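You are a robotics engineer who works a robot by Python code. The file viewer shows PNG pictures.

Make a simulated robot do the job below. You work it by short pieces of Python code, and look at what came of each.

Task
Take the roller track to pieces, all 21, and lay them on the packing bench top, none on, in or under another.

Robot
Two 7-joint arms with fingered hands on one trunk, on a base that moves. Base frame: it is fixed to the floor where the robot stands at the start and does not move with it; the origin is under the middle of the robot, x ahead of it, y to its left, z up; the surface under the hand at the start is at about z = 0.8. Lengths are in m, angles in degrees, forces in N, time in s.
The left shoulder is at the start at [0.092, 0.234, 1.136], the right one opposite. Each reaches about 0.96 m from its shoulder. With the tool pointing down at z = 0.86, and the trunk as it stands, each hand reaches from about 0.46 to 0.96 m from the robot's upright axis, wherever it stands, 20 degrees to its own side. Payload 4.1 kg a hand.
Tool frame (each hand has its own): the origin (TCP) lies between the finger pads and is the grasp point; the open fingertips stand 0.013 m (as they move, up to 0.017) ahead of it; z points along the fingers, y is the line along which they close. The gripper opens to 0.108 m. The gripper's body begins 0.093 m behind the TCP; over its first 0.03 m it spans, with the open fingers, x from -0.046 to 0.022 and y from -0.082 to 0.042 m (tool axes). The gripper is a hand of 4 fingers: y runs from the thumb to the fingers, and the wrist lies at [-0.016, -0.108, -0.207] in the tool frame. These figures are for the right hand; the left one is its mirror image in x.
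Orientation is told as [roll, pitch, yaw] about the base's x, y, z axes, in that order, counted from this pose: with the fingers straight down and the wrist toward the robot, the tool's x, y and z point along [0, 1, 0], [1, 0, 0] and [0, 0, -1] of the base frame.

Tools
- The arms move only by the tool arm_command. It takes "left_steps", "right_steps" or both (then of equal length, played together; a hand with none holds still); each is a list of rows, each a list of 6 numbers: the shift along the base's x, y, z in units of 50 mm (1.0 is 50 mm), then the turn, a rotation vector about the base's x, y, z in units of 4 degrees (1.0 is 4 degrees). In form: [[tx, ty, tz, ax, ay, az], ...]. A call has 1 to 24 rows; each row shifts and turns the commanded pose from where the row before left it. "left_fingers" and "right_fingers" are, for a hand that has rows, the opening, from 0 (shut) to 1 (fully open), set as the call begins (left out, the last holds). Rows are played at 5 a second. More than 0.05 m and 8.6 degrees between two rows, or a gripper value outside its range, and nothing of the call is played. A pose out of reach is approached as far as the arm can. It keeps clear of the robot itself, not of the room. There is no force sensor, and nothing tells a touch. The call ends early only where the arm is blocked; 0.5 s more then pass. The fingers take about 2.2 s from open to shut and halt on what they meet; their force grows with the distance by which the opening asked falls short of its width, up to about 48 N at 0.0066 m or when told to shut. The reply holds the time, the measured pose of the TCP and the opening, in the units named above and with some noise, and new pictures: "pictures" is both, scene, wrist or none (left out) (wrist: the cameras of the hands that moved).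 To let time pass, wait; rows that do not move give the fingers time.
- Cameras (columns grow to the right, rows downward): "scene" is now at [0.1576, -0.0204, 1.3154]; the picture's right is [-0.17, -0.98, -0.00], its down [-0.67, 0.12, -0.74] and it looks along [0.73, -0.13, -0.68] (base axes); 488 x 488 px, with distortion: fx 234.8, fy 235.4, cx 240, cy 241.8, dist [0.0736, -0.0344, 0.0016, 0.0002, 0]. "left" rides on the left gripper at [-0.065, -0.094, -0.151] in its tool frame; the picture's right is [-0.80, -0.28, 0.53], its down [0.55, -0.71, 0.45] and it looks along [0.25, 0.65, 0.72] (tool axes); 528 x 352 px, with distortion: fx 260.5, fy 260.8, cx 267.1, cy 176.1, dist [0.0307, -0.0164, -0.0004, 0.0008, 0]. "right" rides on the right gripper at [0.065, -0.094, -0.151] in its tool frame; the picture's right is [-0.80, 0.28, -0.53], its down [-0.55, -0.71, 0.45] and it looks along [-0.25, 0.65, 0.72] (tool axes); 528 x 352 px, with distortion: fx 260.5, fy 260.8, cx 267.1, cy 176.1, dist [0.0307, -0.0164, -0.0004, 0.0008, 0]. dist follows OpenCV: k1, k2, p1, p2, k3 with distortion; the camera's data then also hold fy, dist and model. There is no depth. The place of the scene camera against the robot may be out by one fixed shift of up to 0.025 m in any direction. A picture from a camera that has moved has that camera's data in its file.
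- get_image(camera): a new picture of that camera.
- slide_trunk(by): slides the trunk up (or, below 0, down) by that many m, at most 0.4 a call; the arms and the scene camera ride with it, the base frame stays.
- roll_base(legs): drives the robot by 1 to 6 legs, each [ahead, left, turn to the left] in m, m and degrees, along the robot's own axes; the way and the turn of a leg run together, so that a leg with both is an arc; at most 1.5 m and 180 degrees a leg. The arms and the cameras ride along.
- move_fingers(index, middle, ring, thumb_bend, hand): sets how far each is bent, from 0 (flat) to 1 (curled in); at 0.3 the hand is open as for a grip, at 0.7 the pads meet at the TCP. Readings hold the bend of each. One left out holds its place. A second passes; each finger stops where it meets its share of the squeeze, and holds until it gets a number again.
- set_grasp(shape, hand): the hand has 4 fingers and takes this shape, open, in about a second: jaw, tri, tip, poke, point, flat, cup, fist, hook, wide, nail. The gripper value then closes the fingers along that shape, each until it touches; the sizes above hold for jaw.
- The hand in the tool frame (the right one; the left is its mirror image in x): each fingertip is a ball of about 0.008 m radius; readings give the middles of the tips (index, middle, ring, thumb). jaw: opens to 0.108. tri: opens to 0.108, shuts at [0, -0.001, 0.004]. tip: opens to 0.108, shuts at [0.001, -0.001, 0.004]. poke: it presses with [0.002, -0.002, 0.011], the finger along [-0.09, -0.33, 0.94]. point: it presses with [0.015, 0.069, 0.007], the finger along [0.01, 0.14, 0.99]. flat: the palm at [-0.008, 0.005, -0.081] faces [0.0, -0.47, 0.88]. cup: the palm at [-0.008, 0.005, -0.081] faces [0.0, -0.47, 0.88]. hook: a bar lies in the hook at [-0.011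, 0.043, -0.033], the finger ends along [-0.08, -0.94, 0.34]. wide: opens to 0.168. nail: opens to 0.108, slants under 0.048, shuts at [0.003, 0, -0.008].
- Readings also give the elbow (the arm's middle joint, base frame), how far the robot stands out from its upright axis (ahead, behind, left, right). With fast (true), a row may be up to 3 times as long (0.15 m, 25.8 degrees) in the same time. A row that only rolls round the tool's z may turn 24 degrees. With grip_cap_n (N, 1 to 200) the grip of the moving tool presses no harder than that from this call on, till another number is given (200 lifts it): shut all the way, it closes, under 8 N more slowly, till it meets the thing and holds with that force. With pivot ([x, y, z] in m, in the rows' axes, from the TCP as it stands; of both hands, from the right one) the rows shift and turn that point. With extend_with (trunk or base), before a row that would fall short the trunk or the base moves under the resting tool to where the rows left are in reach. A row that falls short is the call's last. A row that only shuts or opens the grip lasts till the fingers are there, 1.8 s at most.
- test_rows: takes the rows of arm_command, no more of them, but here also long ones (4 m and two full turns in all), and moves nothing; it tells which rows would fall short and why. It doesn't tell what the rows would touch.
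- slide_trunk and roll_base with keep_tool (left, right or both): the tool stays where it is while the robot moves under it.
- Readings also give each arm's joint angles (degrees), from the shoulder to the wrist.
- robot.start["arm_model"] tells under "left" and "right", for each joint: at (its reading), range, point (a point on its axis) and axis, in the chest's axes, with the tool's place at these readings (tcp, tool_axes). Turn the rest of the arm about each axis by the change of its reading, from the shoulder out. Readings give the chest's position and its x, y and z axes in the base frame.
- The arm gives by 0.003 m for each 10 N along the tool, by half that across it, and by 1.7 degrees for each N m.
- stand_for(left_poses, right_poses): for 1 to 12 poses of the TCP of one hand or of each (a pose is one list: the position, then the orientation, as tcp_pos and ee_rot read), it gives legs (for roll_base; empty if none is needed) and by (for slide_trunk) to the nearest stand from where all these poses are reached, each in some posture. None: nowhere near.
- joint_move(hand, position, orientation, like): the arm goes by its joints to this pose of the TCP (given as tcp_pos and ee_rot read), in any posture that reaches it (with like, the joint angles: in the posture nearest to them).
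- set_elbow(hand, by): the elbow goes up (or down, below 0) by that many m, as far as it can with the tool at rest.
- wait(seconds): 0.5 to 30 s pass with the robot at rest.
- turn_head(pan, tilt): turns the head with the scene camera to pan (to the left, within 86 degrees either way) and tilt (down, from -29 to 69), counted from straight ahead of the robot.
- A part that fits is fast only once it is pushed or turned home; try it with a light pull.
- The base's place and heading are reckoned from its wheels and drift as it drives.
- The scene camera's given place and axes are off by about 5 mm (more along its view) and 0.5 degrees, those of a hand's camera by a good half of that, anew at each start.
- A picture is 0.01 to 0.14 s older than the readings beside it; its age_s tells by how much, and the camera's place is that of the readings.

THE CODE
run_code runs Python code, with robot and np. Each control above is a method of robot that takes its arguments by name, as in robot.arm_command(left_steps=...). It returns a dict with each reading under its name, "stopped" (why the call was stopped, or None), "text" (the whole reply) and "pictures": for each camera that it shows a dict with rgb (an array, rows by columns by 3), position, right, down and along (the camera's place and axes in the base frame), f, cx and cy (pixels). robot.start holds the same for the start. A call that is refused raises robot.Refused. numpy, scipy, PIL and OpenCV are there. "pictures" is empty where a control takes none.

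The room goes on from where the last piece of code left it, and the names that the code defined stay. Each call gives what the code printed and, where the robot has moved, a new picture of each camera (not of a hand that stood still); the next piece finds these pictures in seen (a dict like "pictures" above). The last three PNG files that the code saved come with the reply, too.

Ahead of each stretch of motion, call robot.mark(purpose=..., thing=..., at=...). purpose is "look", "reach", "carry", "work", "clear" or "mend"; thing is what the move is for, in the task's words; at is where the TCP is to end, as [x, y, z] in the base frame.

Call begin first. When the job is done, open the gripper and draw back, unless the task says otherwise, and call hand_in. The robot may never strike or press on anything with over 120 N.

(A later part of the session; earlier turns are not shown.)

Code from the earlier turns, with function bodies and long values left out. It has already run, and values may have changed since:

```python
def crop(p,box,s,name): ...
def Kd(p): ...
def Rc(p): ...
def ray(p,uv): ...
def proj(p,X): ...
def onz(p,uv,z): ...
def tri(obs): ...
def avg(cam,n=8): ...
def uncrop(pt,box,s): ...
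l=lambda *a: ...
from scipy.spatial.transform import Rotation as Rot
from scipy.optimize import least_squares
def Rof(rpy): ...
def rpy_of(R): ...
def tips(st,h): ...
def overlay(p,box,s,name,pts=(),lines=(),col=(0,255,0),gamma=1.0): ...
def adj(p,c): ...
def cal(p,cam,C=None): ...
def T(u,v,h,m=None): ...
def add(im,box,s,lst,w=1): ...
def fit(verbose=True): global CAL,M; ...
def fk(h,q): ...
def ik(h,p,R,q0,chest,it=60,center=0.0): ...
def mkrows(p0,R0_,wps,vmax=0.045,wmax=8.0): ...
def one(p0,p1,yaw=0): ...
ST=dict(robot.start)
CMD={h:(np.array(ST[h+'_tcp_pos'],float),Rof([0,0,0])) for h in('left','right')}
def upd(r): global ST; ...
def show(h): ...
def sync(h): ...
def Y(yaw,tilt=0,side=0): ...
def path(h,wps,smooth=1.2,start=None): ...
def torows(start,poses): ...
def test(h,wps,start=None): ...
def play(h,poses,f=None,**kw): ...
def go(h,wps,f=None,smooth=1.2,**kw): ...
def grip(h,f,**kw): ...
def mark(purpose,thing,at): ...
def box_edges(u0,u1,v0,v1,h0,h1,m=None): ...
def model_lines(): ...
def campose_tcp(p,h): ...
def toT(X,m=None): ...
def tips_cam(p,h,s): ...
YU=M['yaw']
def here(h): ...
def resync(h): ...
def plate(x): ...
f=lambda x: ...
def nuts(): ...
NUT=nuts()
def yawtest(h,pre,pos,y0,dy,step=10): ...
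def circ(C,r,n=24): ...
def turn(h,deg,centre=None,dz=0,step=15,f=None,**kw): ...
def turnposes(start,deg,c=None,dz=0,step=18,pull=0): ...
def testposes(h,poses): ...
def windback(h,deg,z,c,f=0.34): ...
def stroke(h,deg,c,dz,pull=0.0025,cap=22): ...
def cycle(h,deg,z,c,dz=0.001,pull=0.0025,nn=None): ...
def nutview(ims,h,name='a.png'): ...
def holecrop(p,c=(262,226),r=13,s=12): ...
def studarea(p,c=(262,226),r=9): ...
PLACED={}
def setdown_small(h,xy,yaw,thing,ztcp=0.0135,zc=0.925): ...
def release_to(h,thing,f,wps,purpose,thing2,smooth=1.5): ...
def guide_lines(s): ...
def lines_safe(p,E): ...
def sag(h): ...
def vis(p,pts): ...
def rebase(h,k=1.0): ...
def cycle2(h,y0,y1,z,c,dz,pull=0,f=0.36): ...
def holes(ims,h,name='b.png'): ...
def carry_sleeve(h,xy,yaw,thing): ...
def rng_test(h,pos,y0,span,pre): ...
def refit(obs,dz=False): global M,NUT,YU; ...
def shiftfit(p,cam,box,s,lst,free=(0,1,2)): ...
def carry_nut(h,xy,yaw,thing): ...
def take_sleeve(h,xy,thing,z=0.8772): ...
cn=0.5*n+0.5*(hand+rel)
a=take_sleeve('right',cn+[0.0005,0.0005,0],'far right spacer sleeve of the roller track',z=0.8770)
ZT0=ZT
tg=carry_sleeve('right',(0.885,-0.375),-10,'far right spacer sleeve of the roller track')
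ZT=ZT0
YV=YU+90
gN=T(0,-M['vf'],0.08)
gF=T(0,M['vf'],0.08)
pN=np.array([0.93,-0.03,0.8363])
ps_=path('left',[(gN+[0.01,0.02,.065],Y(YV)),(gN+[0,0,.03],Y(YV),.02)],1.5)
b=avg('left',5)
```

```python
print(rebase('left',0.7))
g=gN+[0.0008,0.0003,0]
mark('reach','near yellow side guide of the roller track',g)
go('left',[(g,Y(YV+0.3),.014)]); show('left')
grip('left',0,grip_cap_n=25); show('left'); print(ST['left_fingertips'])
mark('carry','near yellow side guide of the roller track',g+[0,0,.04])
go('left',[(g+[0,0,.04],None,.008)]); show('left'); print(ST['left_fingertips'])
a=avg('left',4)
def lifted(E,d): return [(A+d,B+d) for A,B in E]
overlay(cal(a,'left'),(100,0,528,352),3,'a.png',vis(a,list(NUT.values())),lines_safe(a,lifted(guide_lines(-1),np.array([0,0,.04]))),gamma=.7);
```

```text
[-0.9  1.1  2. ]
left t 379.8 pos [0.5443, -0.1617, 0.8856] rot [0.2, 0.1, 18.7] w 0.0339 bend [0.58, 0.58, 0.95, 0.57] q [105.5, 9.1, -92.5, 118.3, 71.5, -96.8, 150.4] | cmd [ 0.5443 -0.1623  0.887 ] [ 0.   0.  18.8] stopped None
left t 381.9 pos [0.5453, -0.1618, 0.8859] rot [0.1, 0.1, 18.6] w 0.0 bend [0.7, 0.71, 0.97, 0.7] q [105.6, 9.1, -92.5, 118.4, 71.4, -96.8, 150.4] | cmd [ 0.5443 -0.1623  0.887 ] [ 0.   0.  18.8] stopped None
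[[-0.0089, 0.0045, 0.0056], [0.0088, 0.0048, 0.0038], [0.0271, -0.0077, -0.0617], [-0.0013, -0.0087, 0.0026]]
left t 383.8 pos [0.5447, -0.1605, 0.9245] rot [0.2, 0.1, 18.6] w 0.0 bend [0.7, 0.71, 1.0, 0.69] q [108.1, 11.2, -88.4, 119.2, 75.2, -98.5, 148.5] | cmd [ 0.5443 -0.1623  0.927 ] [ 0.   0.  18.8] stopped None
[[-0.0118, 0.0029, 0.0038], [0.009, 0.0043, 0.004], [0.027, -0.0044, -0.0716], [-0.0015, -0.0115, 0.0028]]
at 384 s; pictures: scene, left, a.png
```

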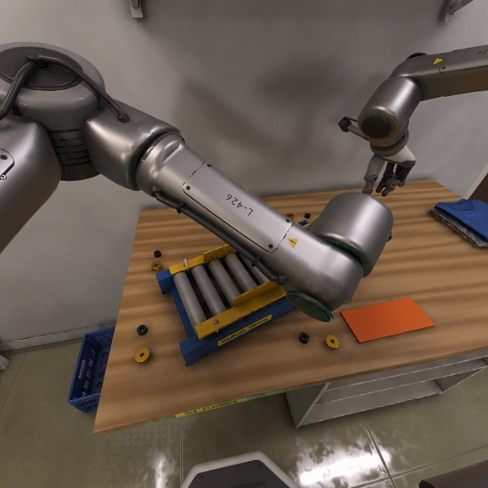

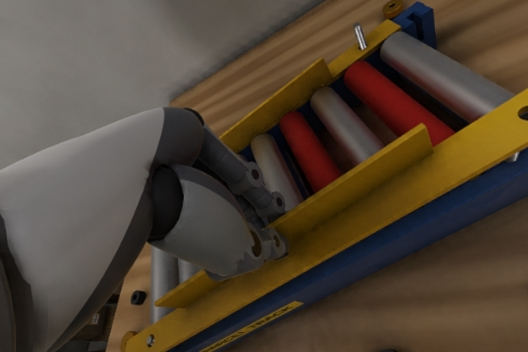

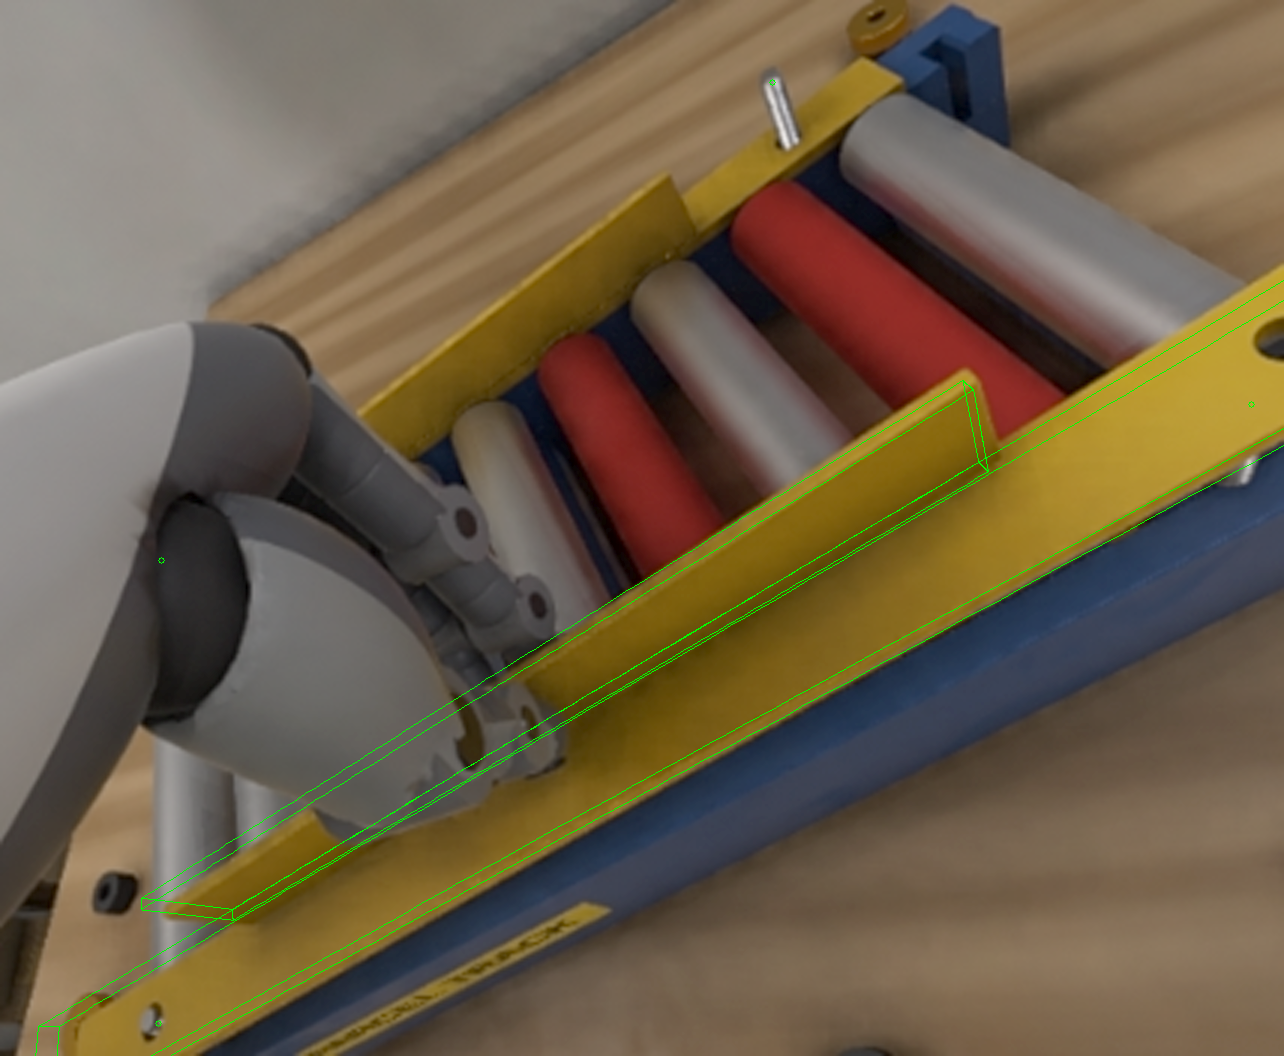

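```python
go('left',[(g+[0,0,.065],None,.007)]); show('left'); print(ST['left_fingertips'])
a=avg('left',4); s_=avg('scene',4)
overlay(cal(a,'left'),(100,0,528,352),3,'a.png',vis(a,list(NUT.values())),lines_safe(a,lifted(guide_lines(-1),np.array([0,0,.065]))),gamma=.7);
overlay(cal(s_,'scene'),(145,230,305,375),6,'b.png',[],lifted(guide_lines(-1),np.array([0,0,.065])),gamma=.7);
```

```text
left t 385.3 pos [0.5447, -0.1615, 0.9508] rot [0.1, 0.0, 18.6] w 0.0 bend [0.71, 0.71, 1.0, 0.69] q [110.5, 12.7, -85.9, 119.6, 78.2, -99.1, 147.4] | cmd [ 0.5443 -0.1623  0.952 ] [ 0.   0.  18.8] stopped None
[[-0.0084, 0.0037, 0.0047], [0.0107, 0.0035, 0.004], [0.027, -0.0044, -0.0716], [-0.0018, -0.0103, 0.0033]]
at 385 s; pictures: scene, left, a.png, b.png
```

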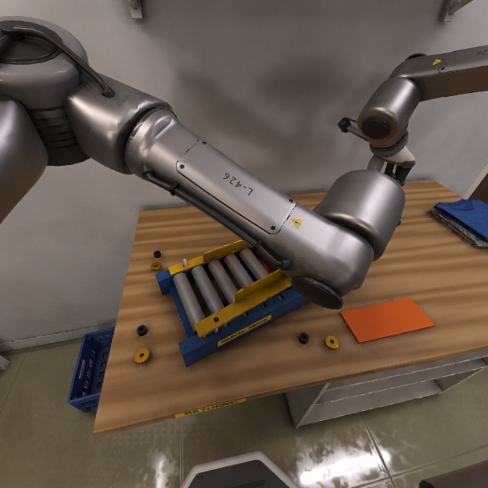

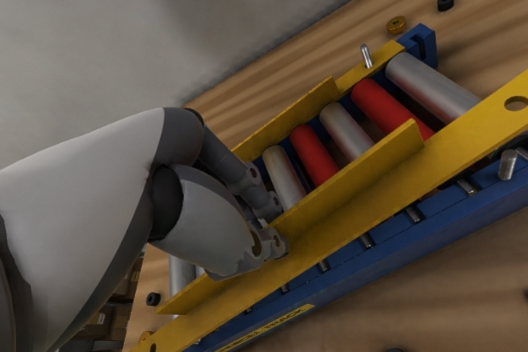

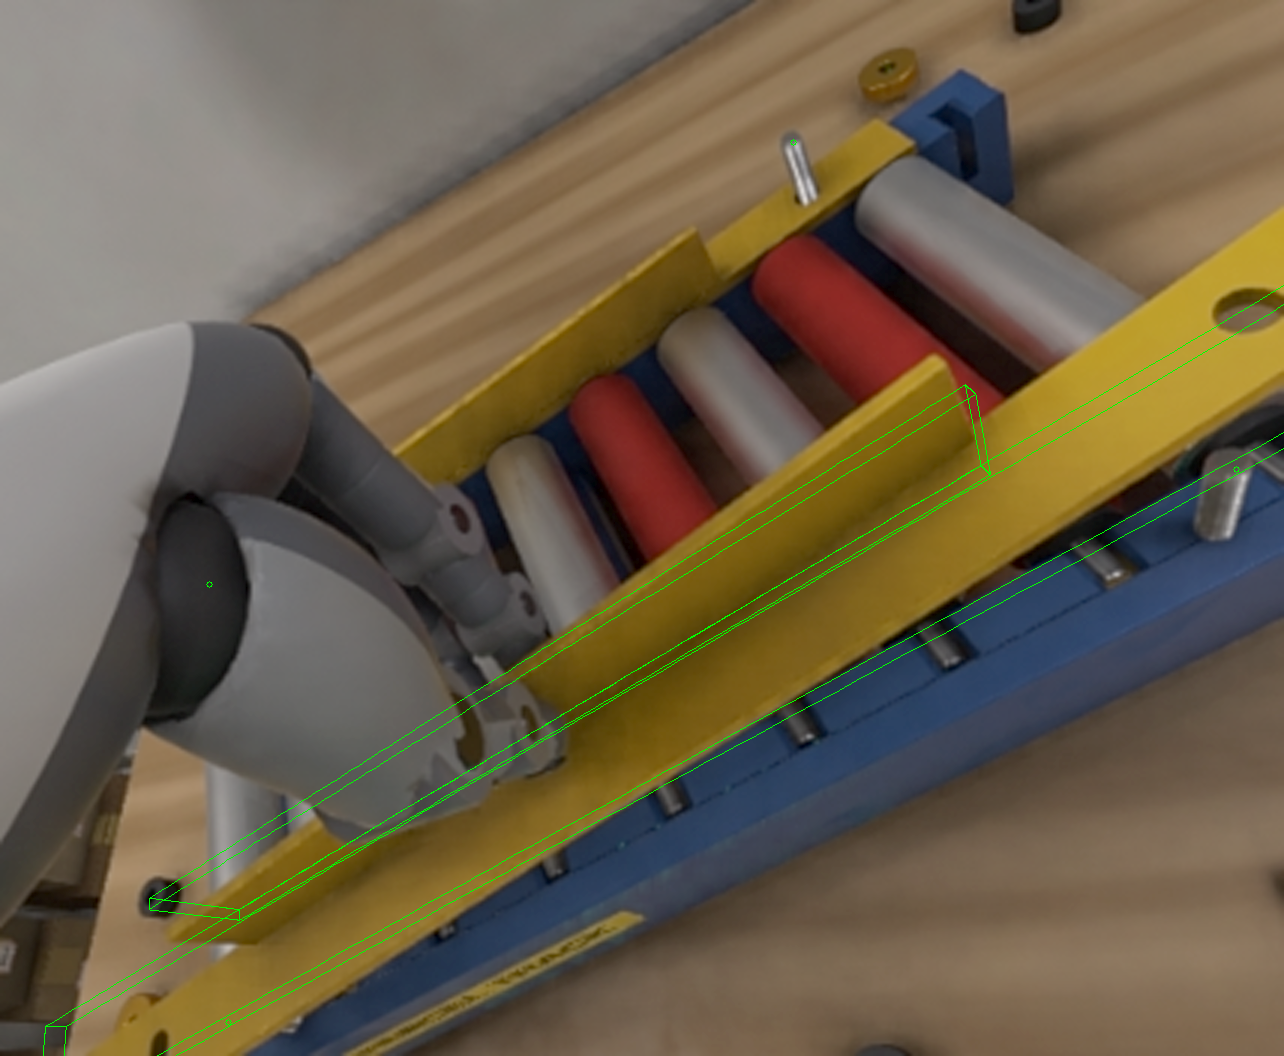

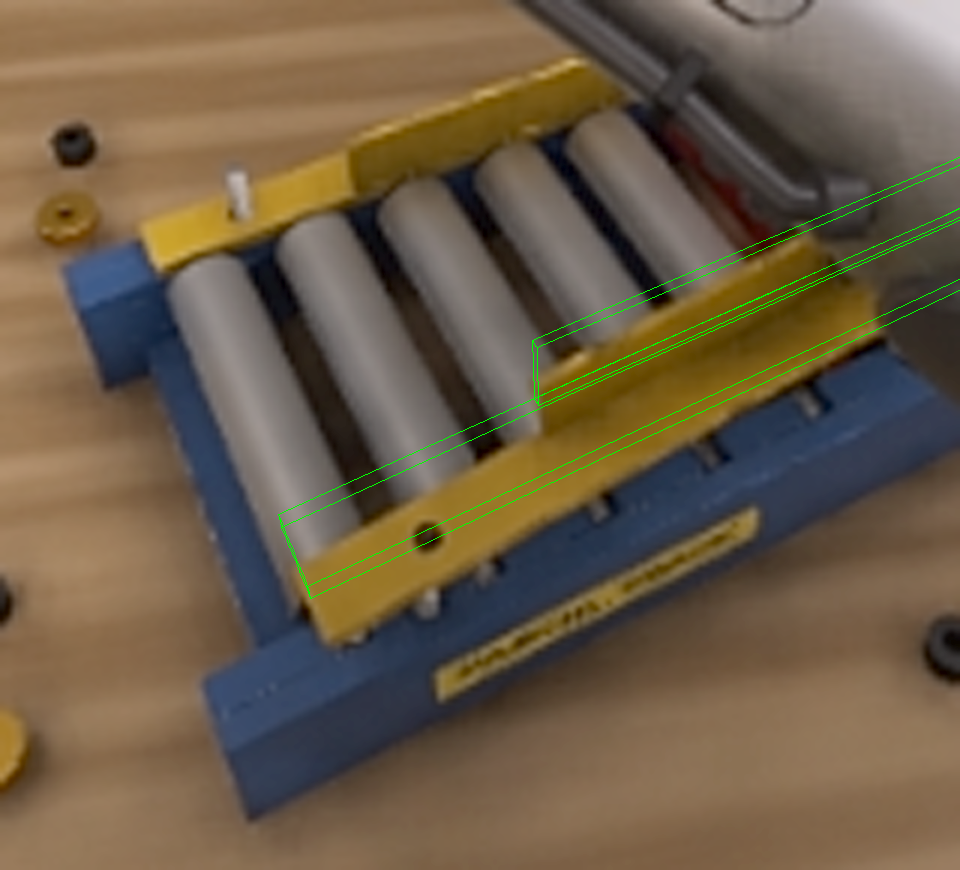

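```python
def fitbody(obs,base,pivot):
    "obs: (pic,cam,box,s,[(Xmodel,pt)]); rigid move of model points about pivot"
    def res(x):
        R=Rot.from_rotvec(x[3:]).as_matrix(); r=[]
        for p,cam,box,s,lst in obs:
            c=cal(p,cam)
            for X,pt in lst: r+=list(proj(c,R@(X+base-pivot)+pivot+x[:3])-uncrop(pt,box,s))
        return np.r_[r,x[:3]/0.004,x[3:]/0.15]
    s_=least_squares(res,np.zeros(6),x_scale=[.001]*3+[.01]*3); print('t mm',(s_.x[:3]*1000).round(1),'rot',np.degrees(s_.x[3:]).round(1),'res',s_.fun.round(1)); return s_.x
m=M; Ht=m['H']+m['ts']
x=fitbody([(a,'left',(100,0),3,[(T(m['Lf'],-m['vf'],m['hf']),(940,358)),(T(-m['Lf'],-m['vf'],m['hf']),(170,935)),(T(m['uk'],-m['vk'],Ht),(1248,310)),(T(-m['uk'],-m['vk'],Ht),(158,1040))]),
 (s_,'scene',(145,230),6,[(T(-m['Lf'],-m['vf'],m['hf']),(537,385)),(T(-m['uk'],-m['vk'],Ht),(428,537)),(T(-m['Ls'],-m['Wo'],Ht),(330,640)),(T(-m['Ls'],-m['Wi'],Ht),(298,570))])],np.array([0,0,.065]),CMD['left'][0])
Rg=Rot.from_rotvec(x[3:]).as_matrix(); Uu=T(1,0,0)-T(0,0,0); Vv=T(0,1,0)-T(0,0,0)
print('about u,v,z',np.degrees([x[3:]@Uu,x[3:]@Vv,x[5]]))
for e in(-1,1): print((Rg@(T(e*m['Ls'],-m['vk'],m['H'])+[0,0,.065]-CMD['left'][0])+CMD['left'][0]+x[:3]).round(4))
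```

```text
t mm [-2.5  1.5  1.5] rot [-3.8 -3.8  2.1] res [-0.1  0.6 -0.6 -0.3 -0.1 -0.2  2.   2.  -0.  -1.3  0.1 -1.1 -0.4 -0.9
 -0.5 -1.5 -0.6  0.4  0.4 -0.4 -0.4  0.2]
about u,v,z [ 2.42313508 -4.77051206  2.06686077]
[0.4626 0.0194 0.9076]
[ 0.6019 -0.3534  0.9411]
at 385 s; pictures: none, as the robot has not moved
```

```python
Rlev=Rg.T@CMD['left'][1]; Rfin=Rot.from_euler('z',-YV,degrees=True).as_matrix()@Rlev
pN=np.array([0.93,-0.03,0.8358-x[2]*0.5+0.0005])
wp=[(CMD['left'][0]+[0.02,0.005,.008],Rlev,.02),(pN+[-0.03,0,.12],Rfin,.04),(pN+[0,0,.03],Rfin,.03),(pN+[0,0,.008],Rfin,.012)]
ps_=path('left',wp,1.6); t=testposes('left',ps_); print(len(ps_),t)
mark('carry','near yellow side guide of the roller track',pN)
play('left',ps_); show('left'); print(sag('left'))
a=avg('left',4); s_=avg('scene',4)
Q=Rot.from_euler('z',-YV,degrees=True).as_matrix()
def moved(E,Q,p_from,p_to): return [(Q@(A-p_from)+p_to,Q@(B-p_from)+p_to) for A,B in E]
E=moved(guide_lines(-1),Q,gN,np.array([0.93,-0.03,0.8358+.008]))
overlay(cal(a,'left'),(100,0,528,352),3,'a.png',[],lines_safe(a,E),gamma=.7);
overlay(cal(s_,'scene'),(130,180,310,280),8,'b.png',[],E,gamma=.7);
```

```text
17 every row is in reach
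left t 389.9 pos [0.9295, -0.0317, 0.8431] rot [4.7, 2.3, -2.1] w 0.0 bend [0.7, 0.71, 1.0, 0.69] q [89.6, 16.5, -95.6, 57.5, 65.6, -57.4, 69.2] | cmd [ 0.93   -0.03    0.8435] [ 4.7  2.5 -1.7] stopped None
[ 3.06441545e-04  5.99308046e-04 -3.50340095e-05]
at 390 s; pictures: scene, left, a.png, b.png
```

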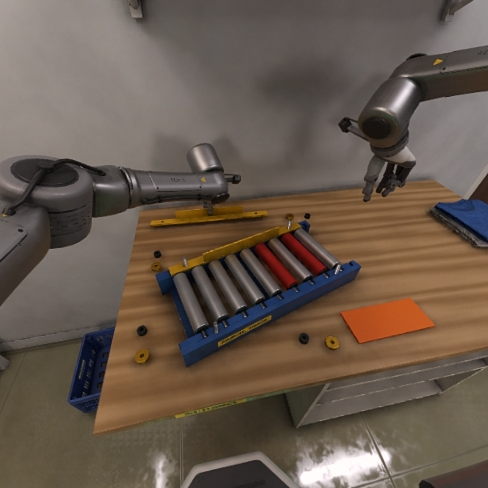

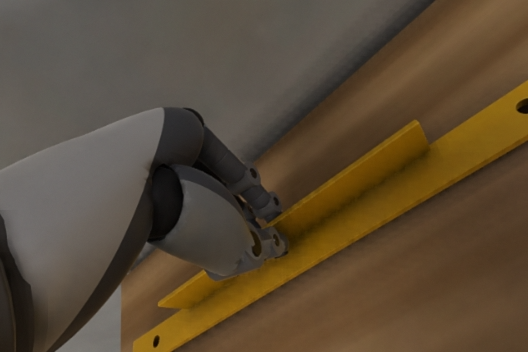

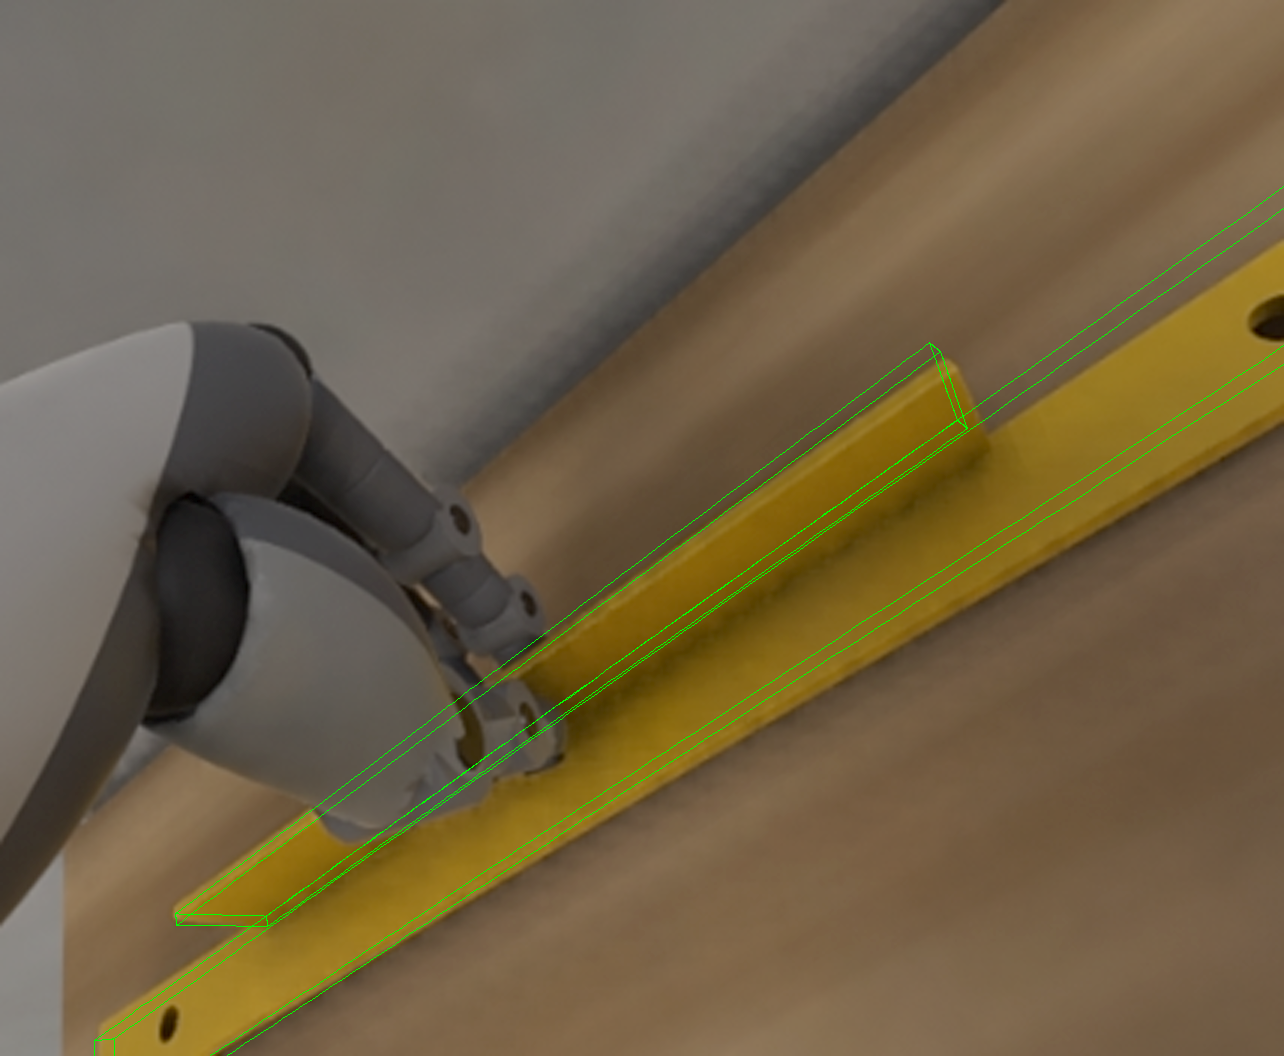

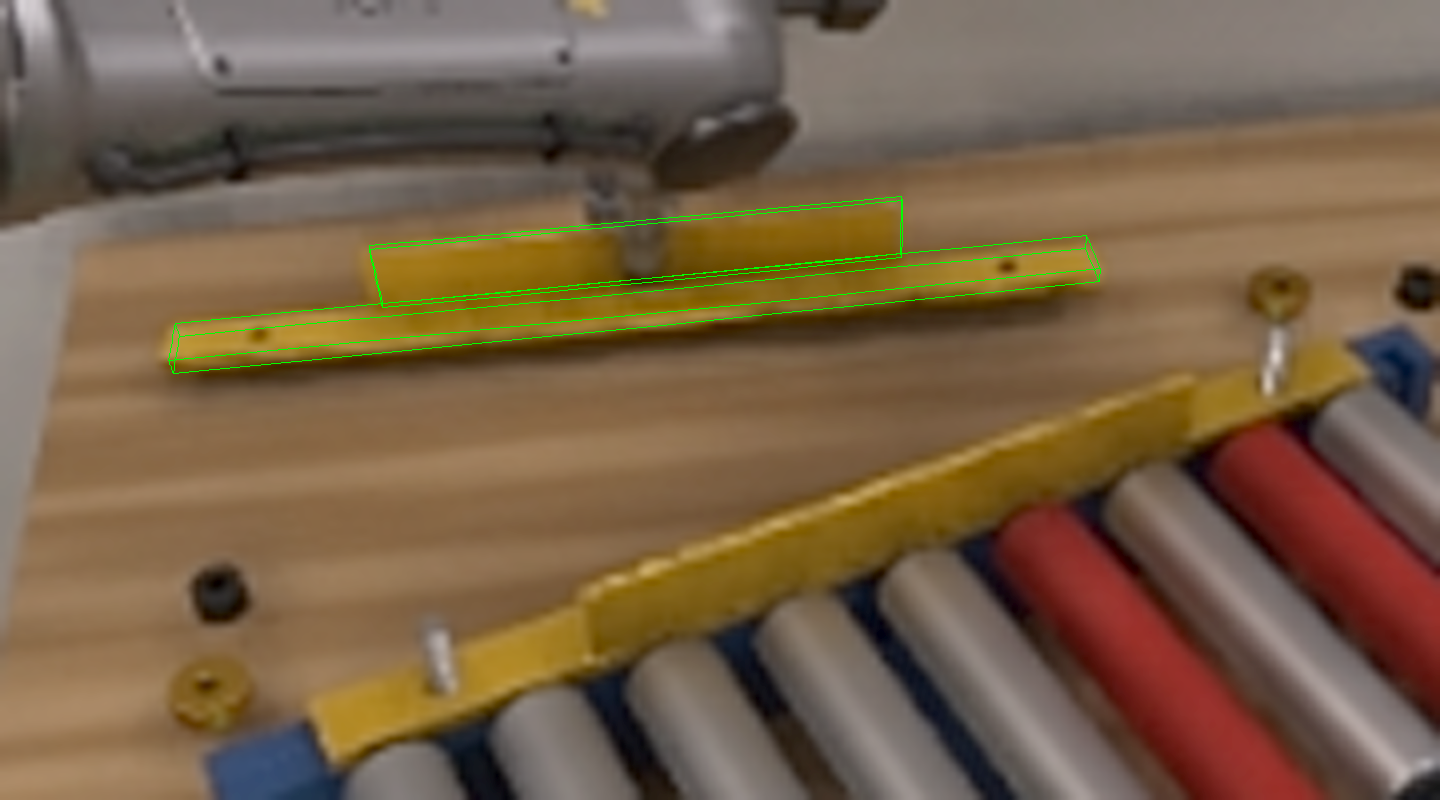

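```python
go('left',[(pN+[0,0,0.0005],None,.005)]); show('left'); PLACED['guide N']=pN
release_to('left','near yellow side guide of the roller track',0.30,[(pN+[0,0,.035],None,.02),(pN+[-0.02,0,.10],None),(gF+[0.005,0,.055],Y(YV+0.3)),(gF+[0,0,.03],Y(YV+0.3),.02)],'reach','far yellow side guide of the roller track')
print(sag('left'))
b=avg('left',5)
overlay(cal(b,'left'),(100,0,528,352),3,'a.png',vis(b,list(NUT.values())+[gF]),lines_safe(b,guide_lines(1)),gamma=.7);
```

```text
left t 391.0 pos [0.929, -0.0316, 0.8356] rot [4.6, 2.3, -2.0] w 0.0 bend [0.7, 0.71, 1.0, 0.69] q [88.9, 15.9, -95.8, 56.8, 65.1, -57.0, 69.2] | cmd [ 0.93  -0.03   0.836] [ 4.7  2.5 -1.7] stopped None
left t 396.3 pos [0.7045, -0.1099, 0.9157] rot [0.1, 0.1, 18.4] w 0.0347 bend [0.58, 0.58, 0.95, 0.57] q [100.5, 21.3, -92.2, 105.0, 64.9, -89.6, 125.8] | cmd [ 0.7045 -0.1086  0.917 ] [ 0.   0.  18.8] stopped None
[0.00015666 0.0010496  0.00096266]
at 396 s; pictures: scene, left, a.png
```

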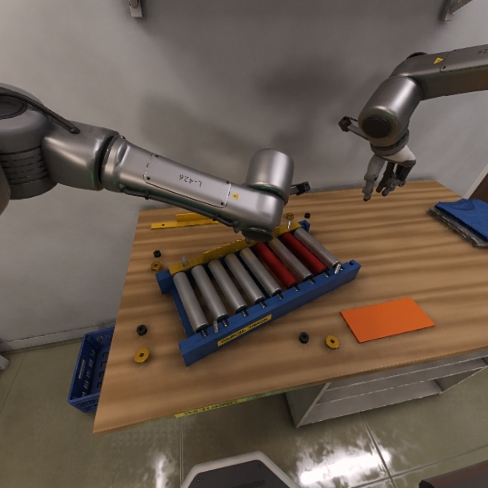

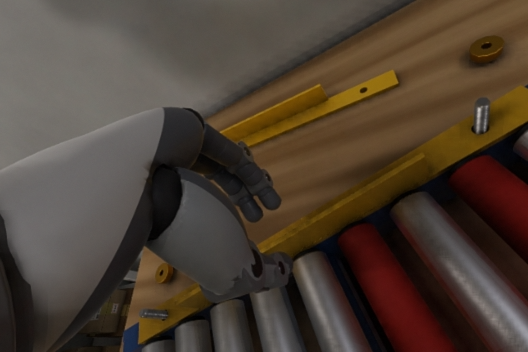

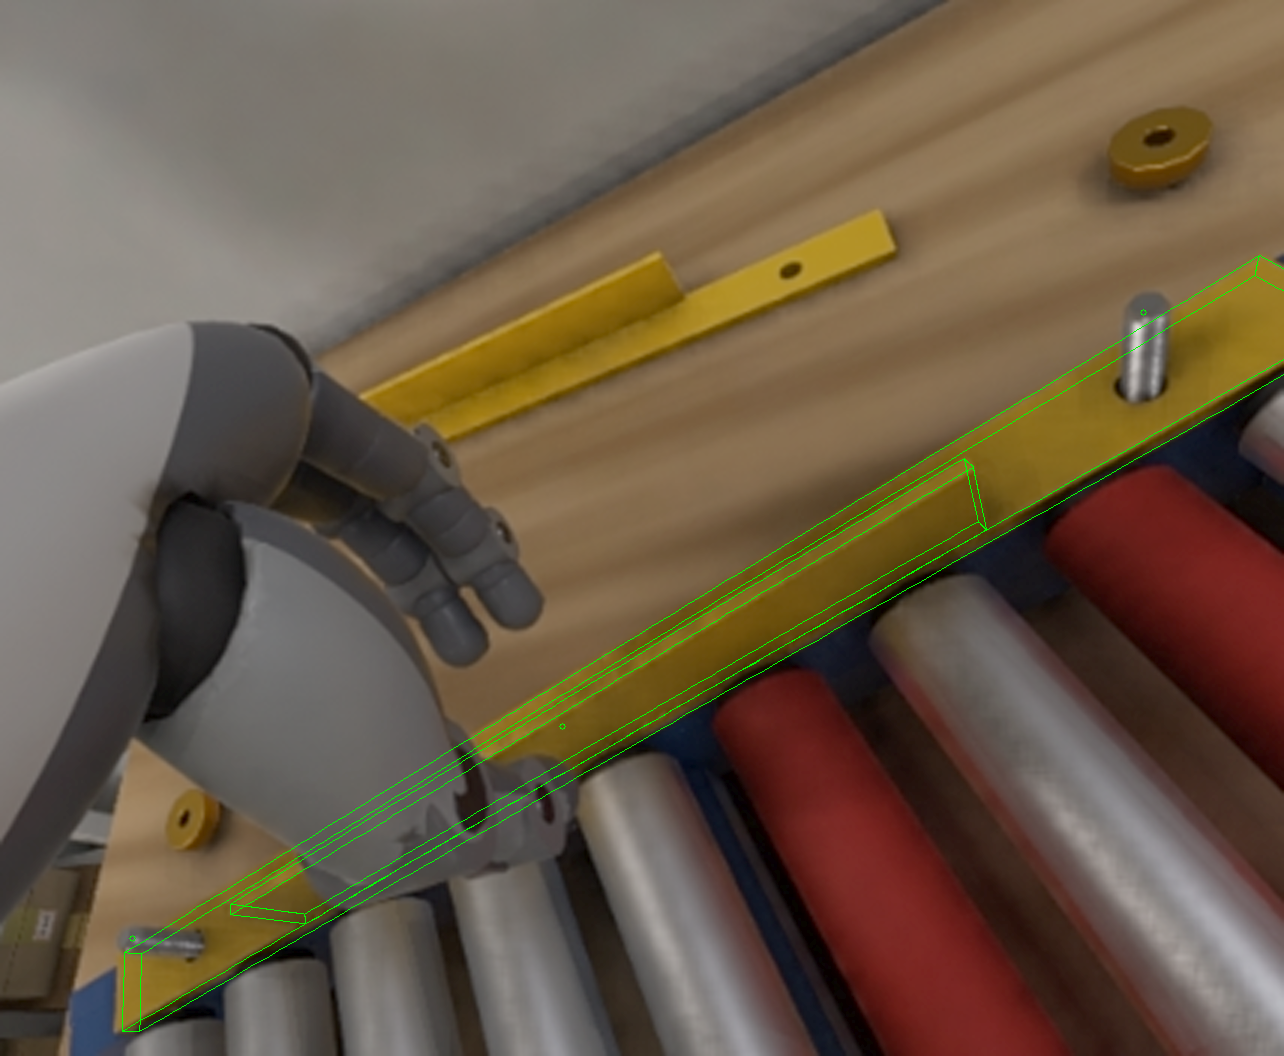

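```python
print(rebase('left',0.7))
g=gF+[0.001,0.0003,-0.002]
mark('reach','far yellow side guide of the roller track',g)
go('left',[(g,None,.014)]); show('left')
grip('left',0,grip_cap_n=32); show('left'); print(ST['left_fingertips'])
mark('carry','far yellow side guide of the roller track',g+[0,0,.06])
go('left',[(g+[0,0,.06],None,.008)]); show('left'); print(ST['left_fingertips'])
a=avg('left',4); s_=avg('scene',4)
overlay(cal(a,'left'),(100,0,528,352),3,'a.png',vis(a,list(NUT.values())),lines_safe(a,lifted(guide_lines(1),np.array([0,0,.06]))),gamma=.7);
overlay(cal(s_,'scene'),(145,170,345,300),6,'b.png',[],lifted(guide_lines(1),np.array([0,0,.06])),gamma=.7);
```

```text
[0.2 1.  1. ]
left t 397.5 pos [0.7059, -0.1067, 0.8839] rot [0.1, 0.1, 18.4] w 0.0347 bend [0.58, 0.58, 0.95, 0.57] q [98.8, 20.3, -94.9, 104.4, 62.5, -87.7, 127.3] | cmd [ 0.7055 -0.1083  0.885 ] [ 0.   0.  18.8] stopped None
left t 399.6 pos [0.7062, -0.1067, 0.8839] rot [0.1, 0.1, 18.4] w 0.0017 bend [0.71, 0.71, 0.96, 0.68] q [98.8, 20.3, -94.9, 104.4, 62.5, -87.7, 127.3] | cmd [ 0.7055 -0.1083  0.885 ] [ 0.   0.  18.8] stopped None
[[-0.0099, 0.0058, 0.0048], [0.0066, 0.0048, 0.0042], [0.0268, -0.0071, -0.0602], [-0.0007, -0.0096, 0.0032]]
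left t 401.9 pos [0.704, -0.1077, 0.9449] rot [0.2, 0.1, 18.9] w 0.0 bend [0.7, 0.71, 1.0, 0.69] q [102.7, 22.6, -90.0, 105.3, 67.7, -90.9, 124.3] | cmd [ 0.7055 -0.1083  0.945 ] [ 0.   0.  18.8] stopped None
[[-0.0055, 0.007, 0.0042], [0.0084, 0.0033, 0.0039], [0.0263, -0.0051, -0.0712], [-0.0008, -0.0078, 0.0024]]
at 402 s; pictures: scene, left, a.png, b.png
```

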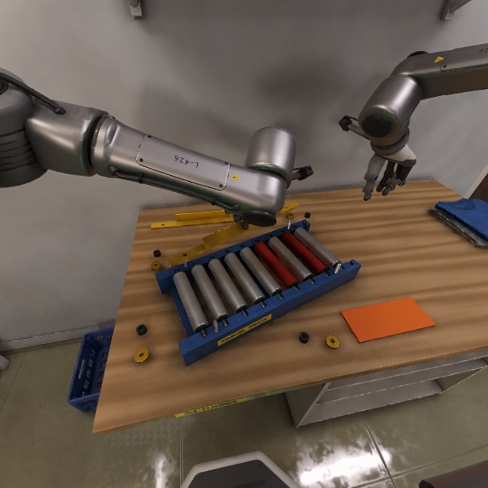

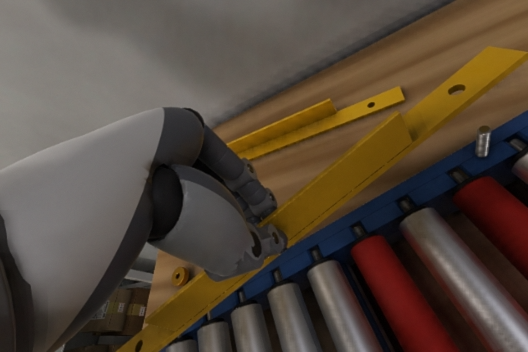

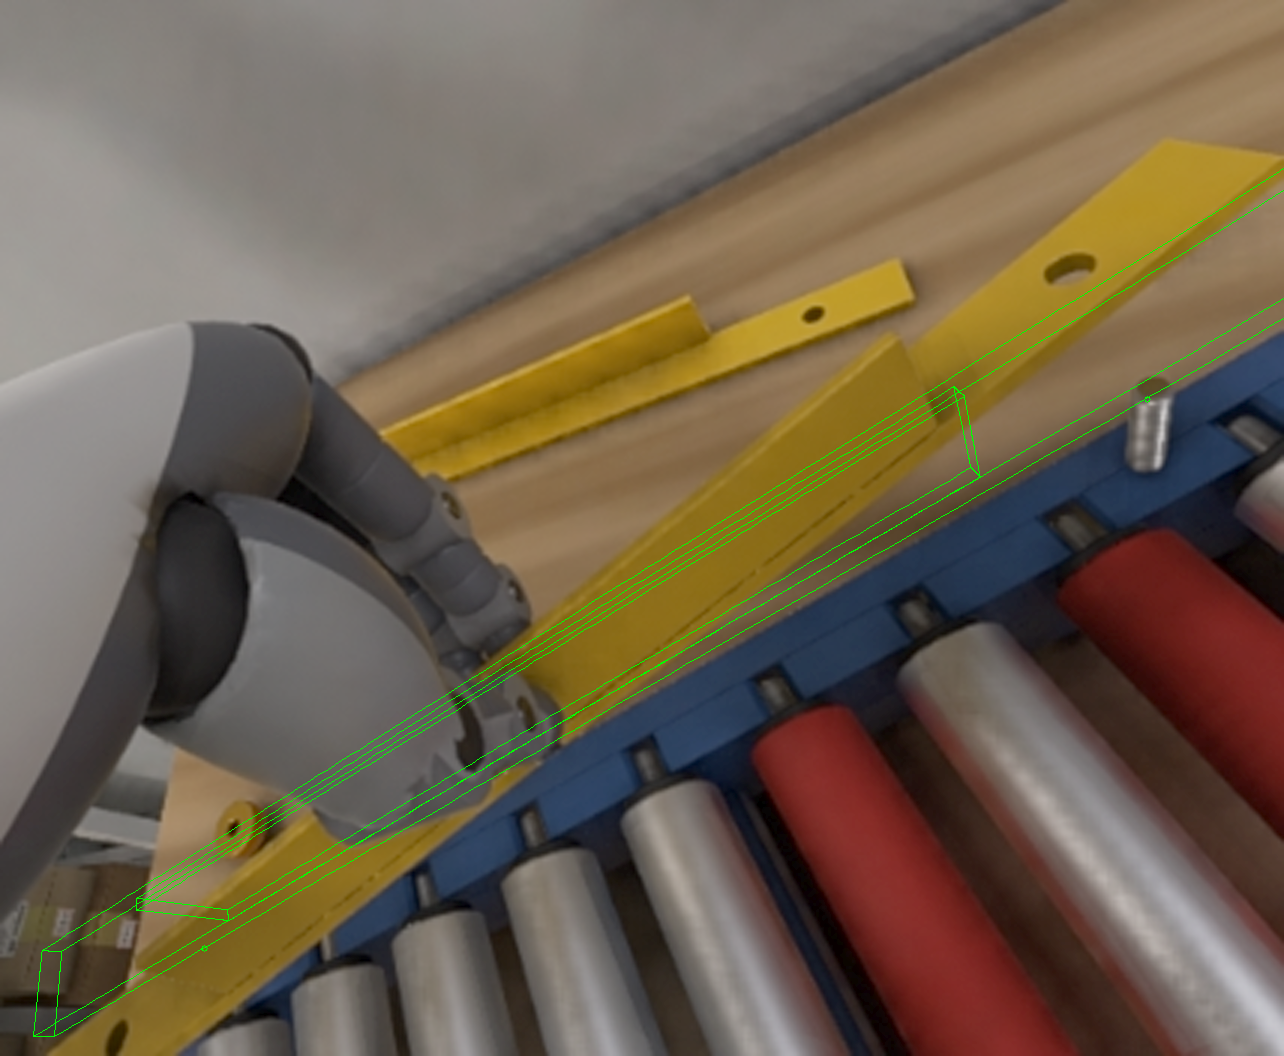

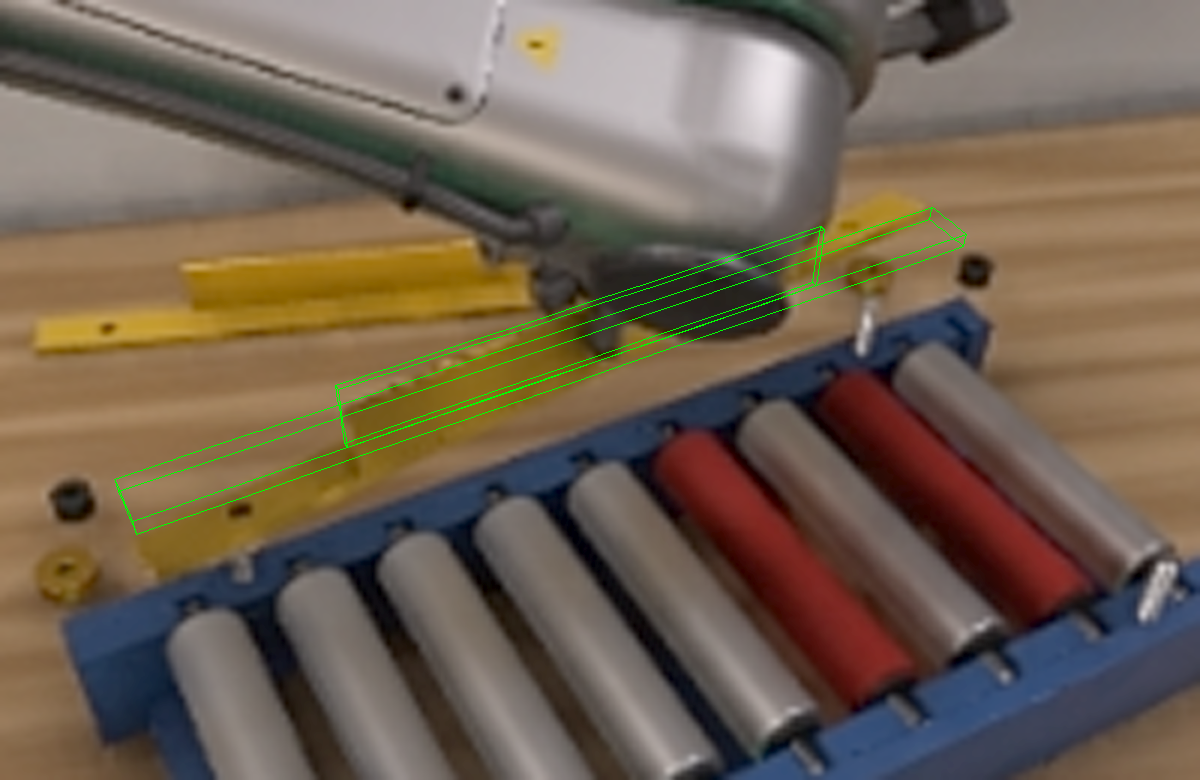

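```python
x=fitbody([(a,'left',(100,0),3,[(T(m['Lf'],m['vf'],m['hf']),(893,335)),(T(-m['Lf'],m['vf'],m['hf']),(130,985)),(T(m['uk'],m['vk'],Ht),(1070,268)),(T(-m['uk'],m['vk'],Ht),(118,1036)),(T(m['Ls'],m['Wo'],Ht),(1167,139))]),
 (s_,'scene',(145,170),6,[(T(-m['Lf'],m['vf'],m['hf']),(337,408)),(T(-m['uk'],m['vk'],Ht),(240,510)),(T(-m['Ls'],m['Wo'],Ht),(135,538)),(T(m['uk'],m['vk'],Ht),(850,225))])],np.array([0,0,.06]),CMD['left'][0])
Rg=Rot.from_rotvec(x[3:]).as_matrix()
print('about u,v,z',np.degrees([x[3:]@Uu,x[3:]@Vv,x[5]]))
for e in(-1,1): print((Rg@(T(e*m['Ls'],m['vk'],m['H'])+[0,0,.06]-CMD['left'][0])+CMD['left'][0]+x[:3]).round(4))
Rlev=Rg.T@CMD['left'][1]; Rfin=Rot.from_euler('z',-YV,degrees=True).as_matrix()@Rlev; print(rpy_of(Rfin))
```

```text
t mm [-2.   0.3  1.8] rot [-2.9  5.9  8.4] res [ 0.2  2.6  0.2 -3.4 -0.6  0.4 -1.1  2.2  0.  -2.   2.7  0.6  0.7  0.3
 -0.1  0.3  0.4 -0.7 -0.5  0.1  0.4 -0.3  0.7  1. ]
about u,v,z [-6.52769006 -0.86218307  8.37430902]
[0.6196 0.0732 0.9176]
[ 0.8004 -0.2829  0.9203]
[ 1.30760521 -6.44781077 -8.1571845 ]
at 402 s; pictures: none, as the robot has not moved
```

```python
pF=np.array([0.843,-0.03,0.8338-x[2]*0.5+0.0005])
wp=[(CMD['left'][0]+[0.02,0.01,.002],Rlev,.02),(pF+[-0.01,0,.10],Rfin,.035),(pF+[0,0,.03],Rfin,.03),(pF+[0,0,.008],Rfin,.012)]
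ps_=path('left',wp,1.6); t=testposes('left',ps_); print(len(ps_),t)
mark('carry','far yellow side guide of the roller track',pF)
play('left',ps_); show('left'); print(sag('left'),ST['left_fingertips'])
a=avg('left',4); s_=avg('scene',4)
E=moved(guide_lines(1),Q,gF+[0,0,-.002],np.array([0.843,-0.03,0.8338+.008]))
overlay(cal(a,'left'),(100,0,528,352),3,'a.png',[],lines_safe(a,E),gamma=.7);
overlay(cal(s_,'scene'),(130,180,310,280),8,'b.png',[],E,gamma=.7);
```

```text
11 every row is in reach
left t 404.6 pos [0.8421, -0.0293, 0.8416] rot [1.5, -6.3, -8.2] w 0.0 bend [0.7, 0.71, 1.0, 0.69] q [89.5, 31.2, -100.9, 92.4, 42.2, -57.4, 95.5] | cmd [ 0.843  -0.03    0.8414] [ 1.3 -6.4 -8.2] stopped None
[ 0.00057334 -0.0006639  -0.00039433] [[-0.0096, 0.0063, 0.0034], [0.0084, 0.0033, 0.0039], [0.0263, -0.0051, -0.0712], [-0.0008, -0.0078, 0.0024]]
at 405 s; pictures: scene, left, a.png, b.png
```

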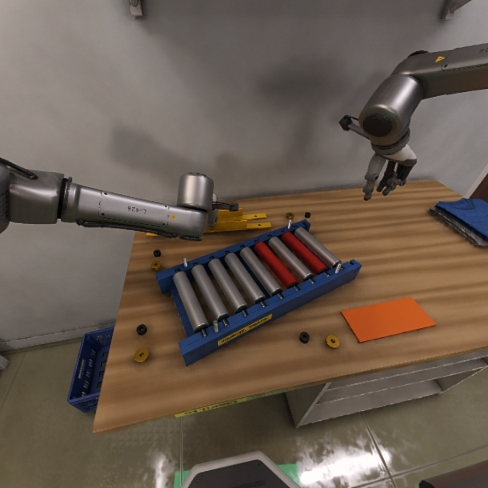

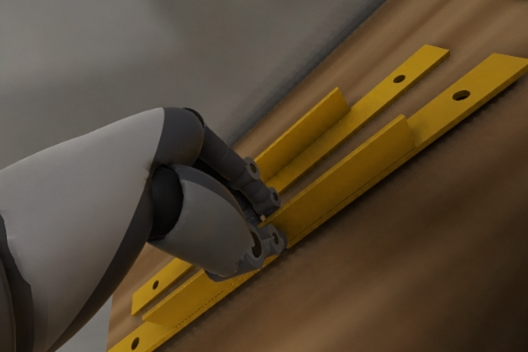

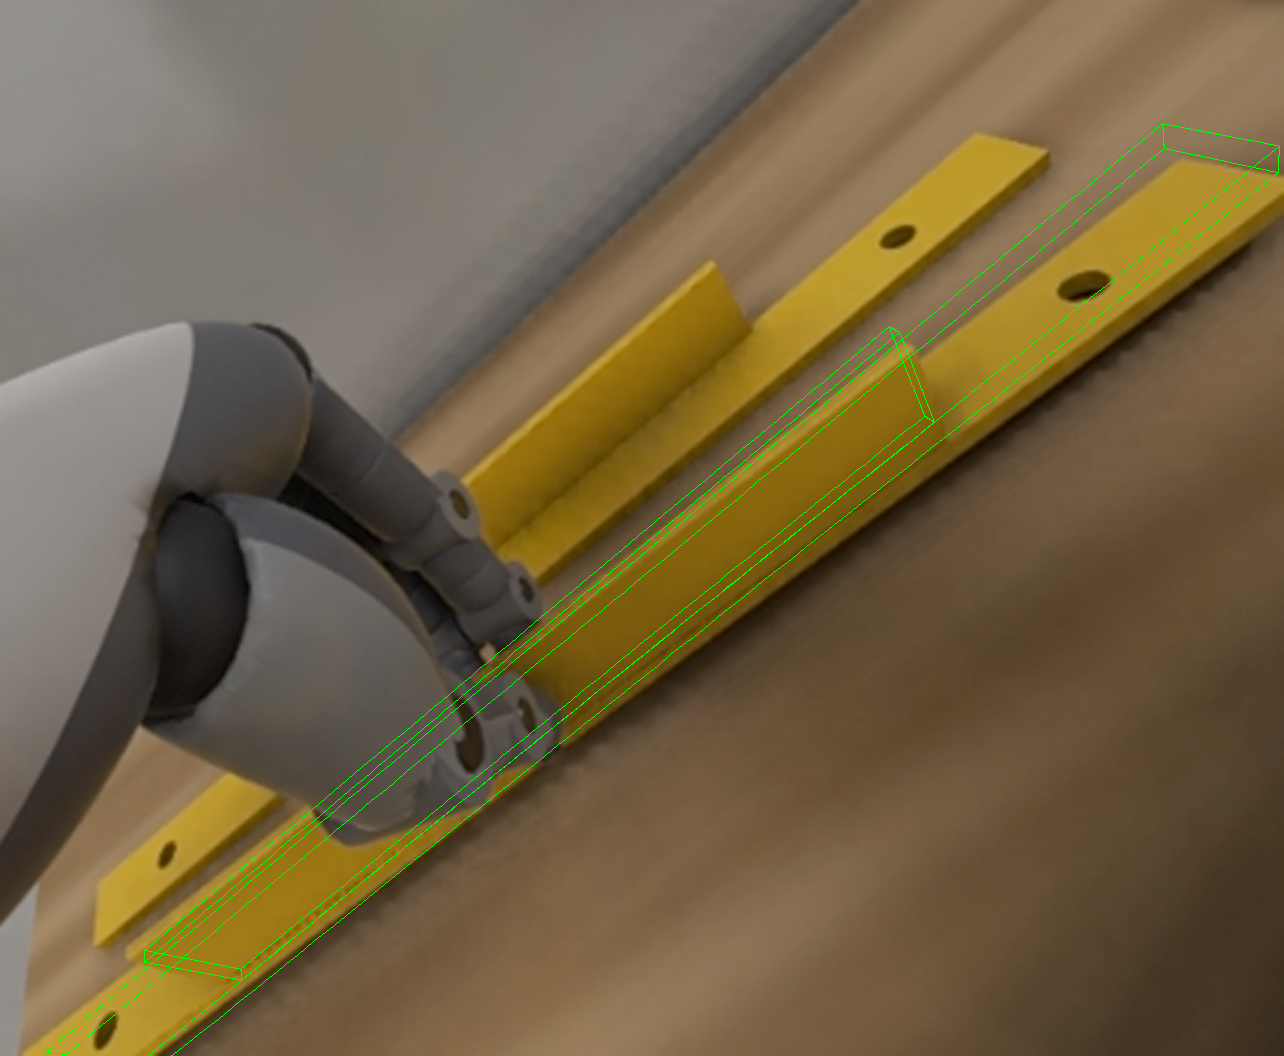

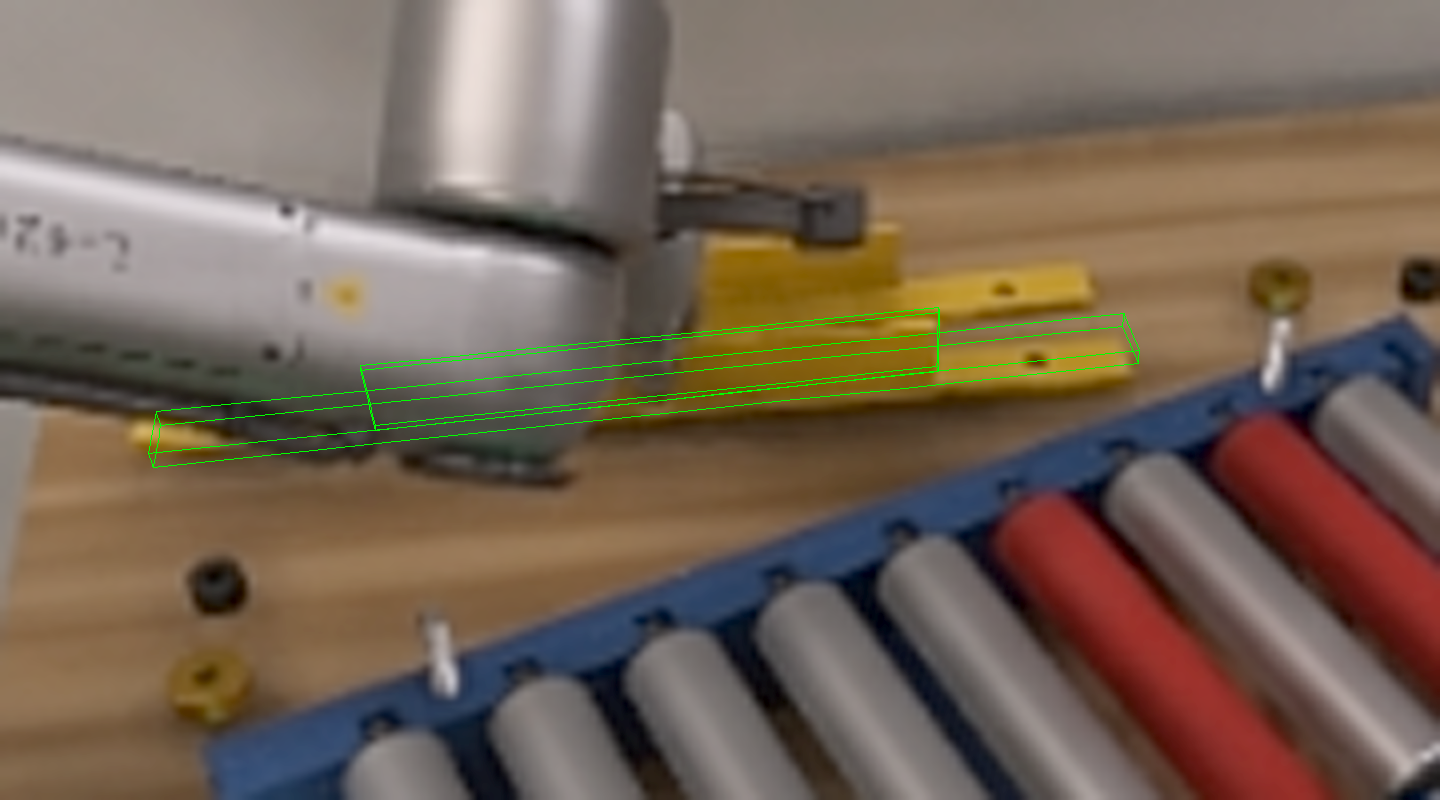

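```python
go('left',[(pF+[0,0,0.0003],None,.005)]); show('left'); PLACED['guide F']=pF
mark('clear','far yellow side guide of the roller track',[0.72,0.32,1.02])
grip('left',0.28)
ps_=path('left',[(pF+[0,0,.035],None,.02),(pF+[-0.01,0.02,.10],None),([0.72,0.32,1.02],Y(0))],1.5); print(testposes('left',ps_)); play('left',ps_); show('left')
S6=avg('scene',8)
def roller_lines(u,hz,r=0.016,hl=0.077):
    E=[]
    for v in(-hl,hl):
        P=[T(u+r*np.cos(t),v,hz+r*np.sin(t)) for t in np.linspace(0,2*np.pi,13)]; E+=list(zip(P[:-1],P[1:]))
    return E+[(T(u,-0.094,hz),T(u,0.094,hz))]
E=sum([roller_lines(i*0.0463,0.043) for i in range(-4,5)],[])
overlay(cal(S6,'scene'),(135,195,375,375),6,'a.png',[],E,gamma=.7);
overlay(cal(b,'left'),(200,100,528,352),4,'b.png',[],lines_safe(b,E),gamma=.7);
```

```text
left t 405.7 pos [0.8427, -0.0291, 0.8331] rot [1.5, -6.3, -8.3] w 0.0 bend [0.7, 0.71, 1.0, 0.69] q [88.7, 30.8, -101.0, 91.9, 41.4, -57.3, 95.7] | cmd [ 0.843  -0.03    0.8337] [ 1.3 -6.4 -8.2] stopped None
every row is in reach
left t 411.1 pos [0.7204, 0.3219, 1.0186] rot [0.2, 0.0, -0.3] w 0.0304 bend [0.59, 0.59, 0.95, 0.59] q [102.3, 87.5, -100.6, 126.4, 67.6, -56.1, 69.8] | cmd [0.72 0.32 1.02] [0. 0. 0.] stopped None
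at 411 s; pictures: scene, left, a.png, b.png
```

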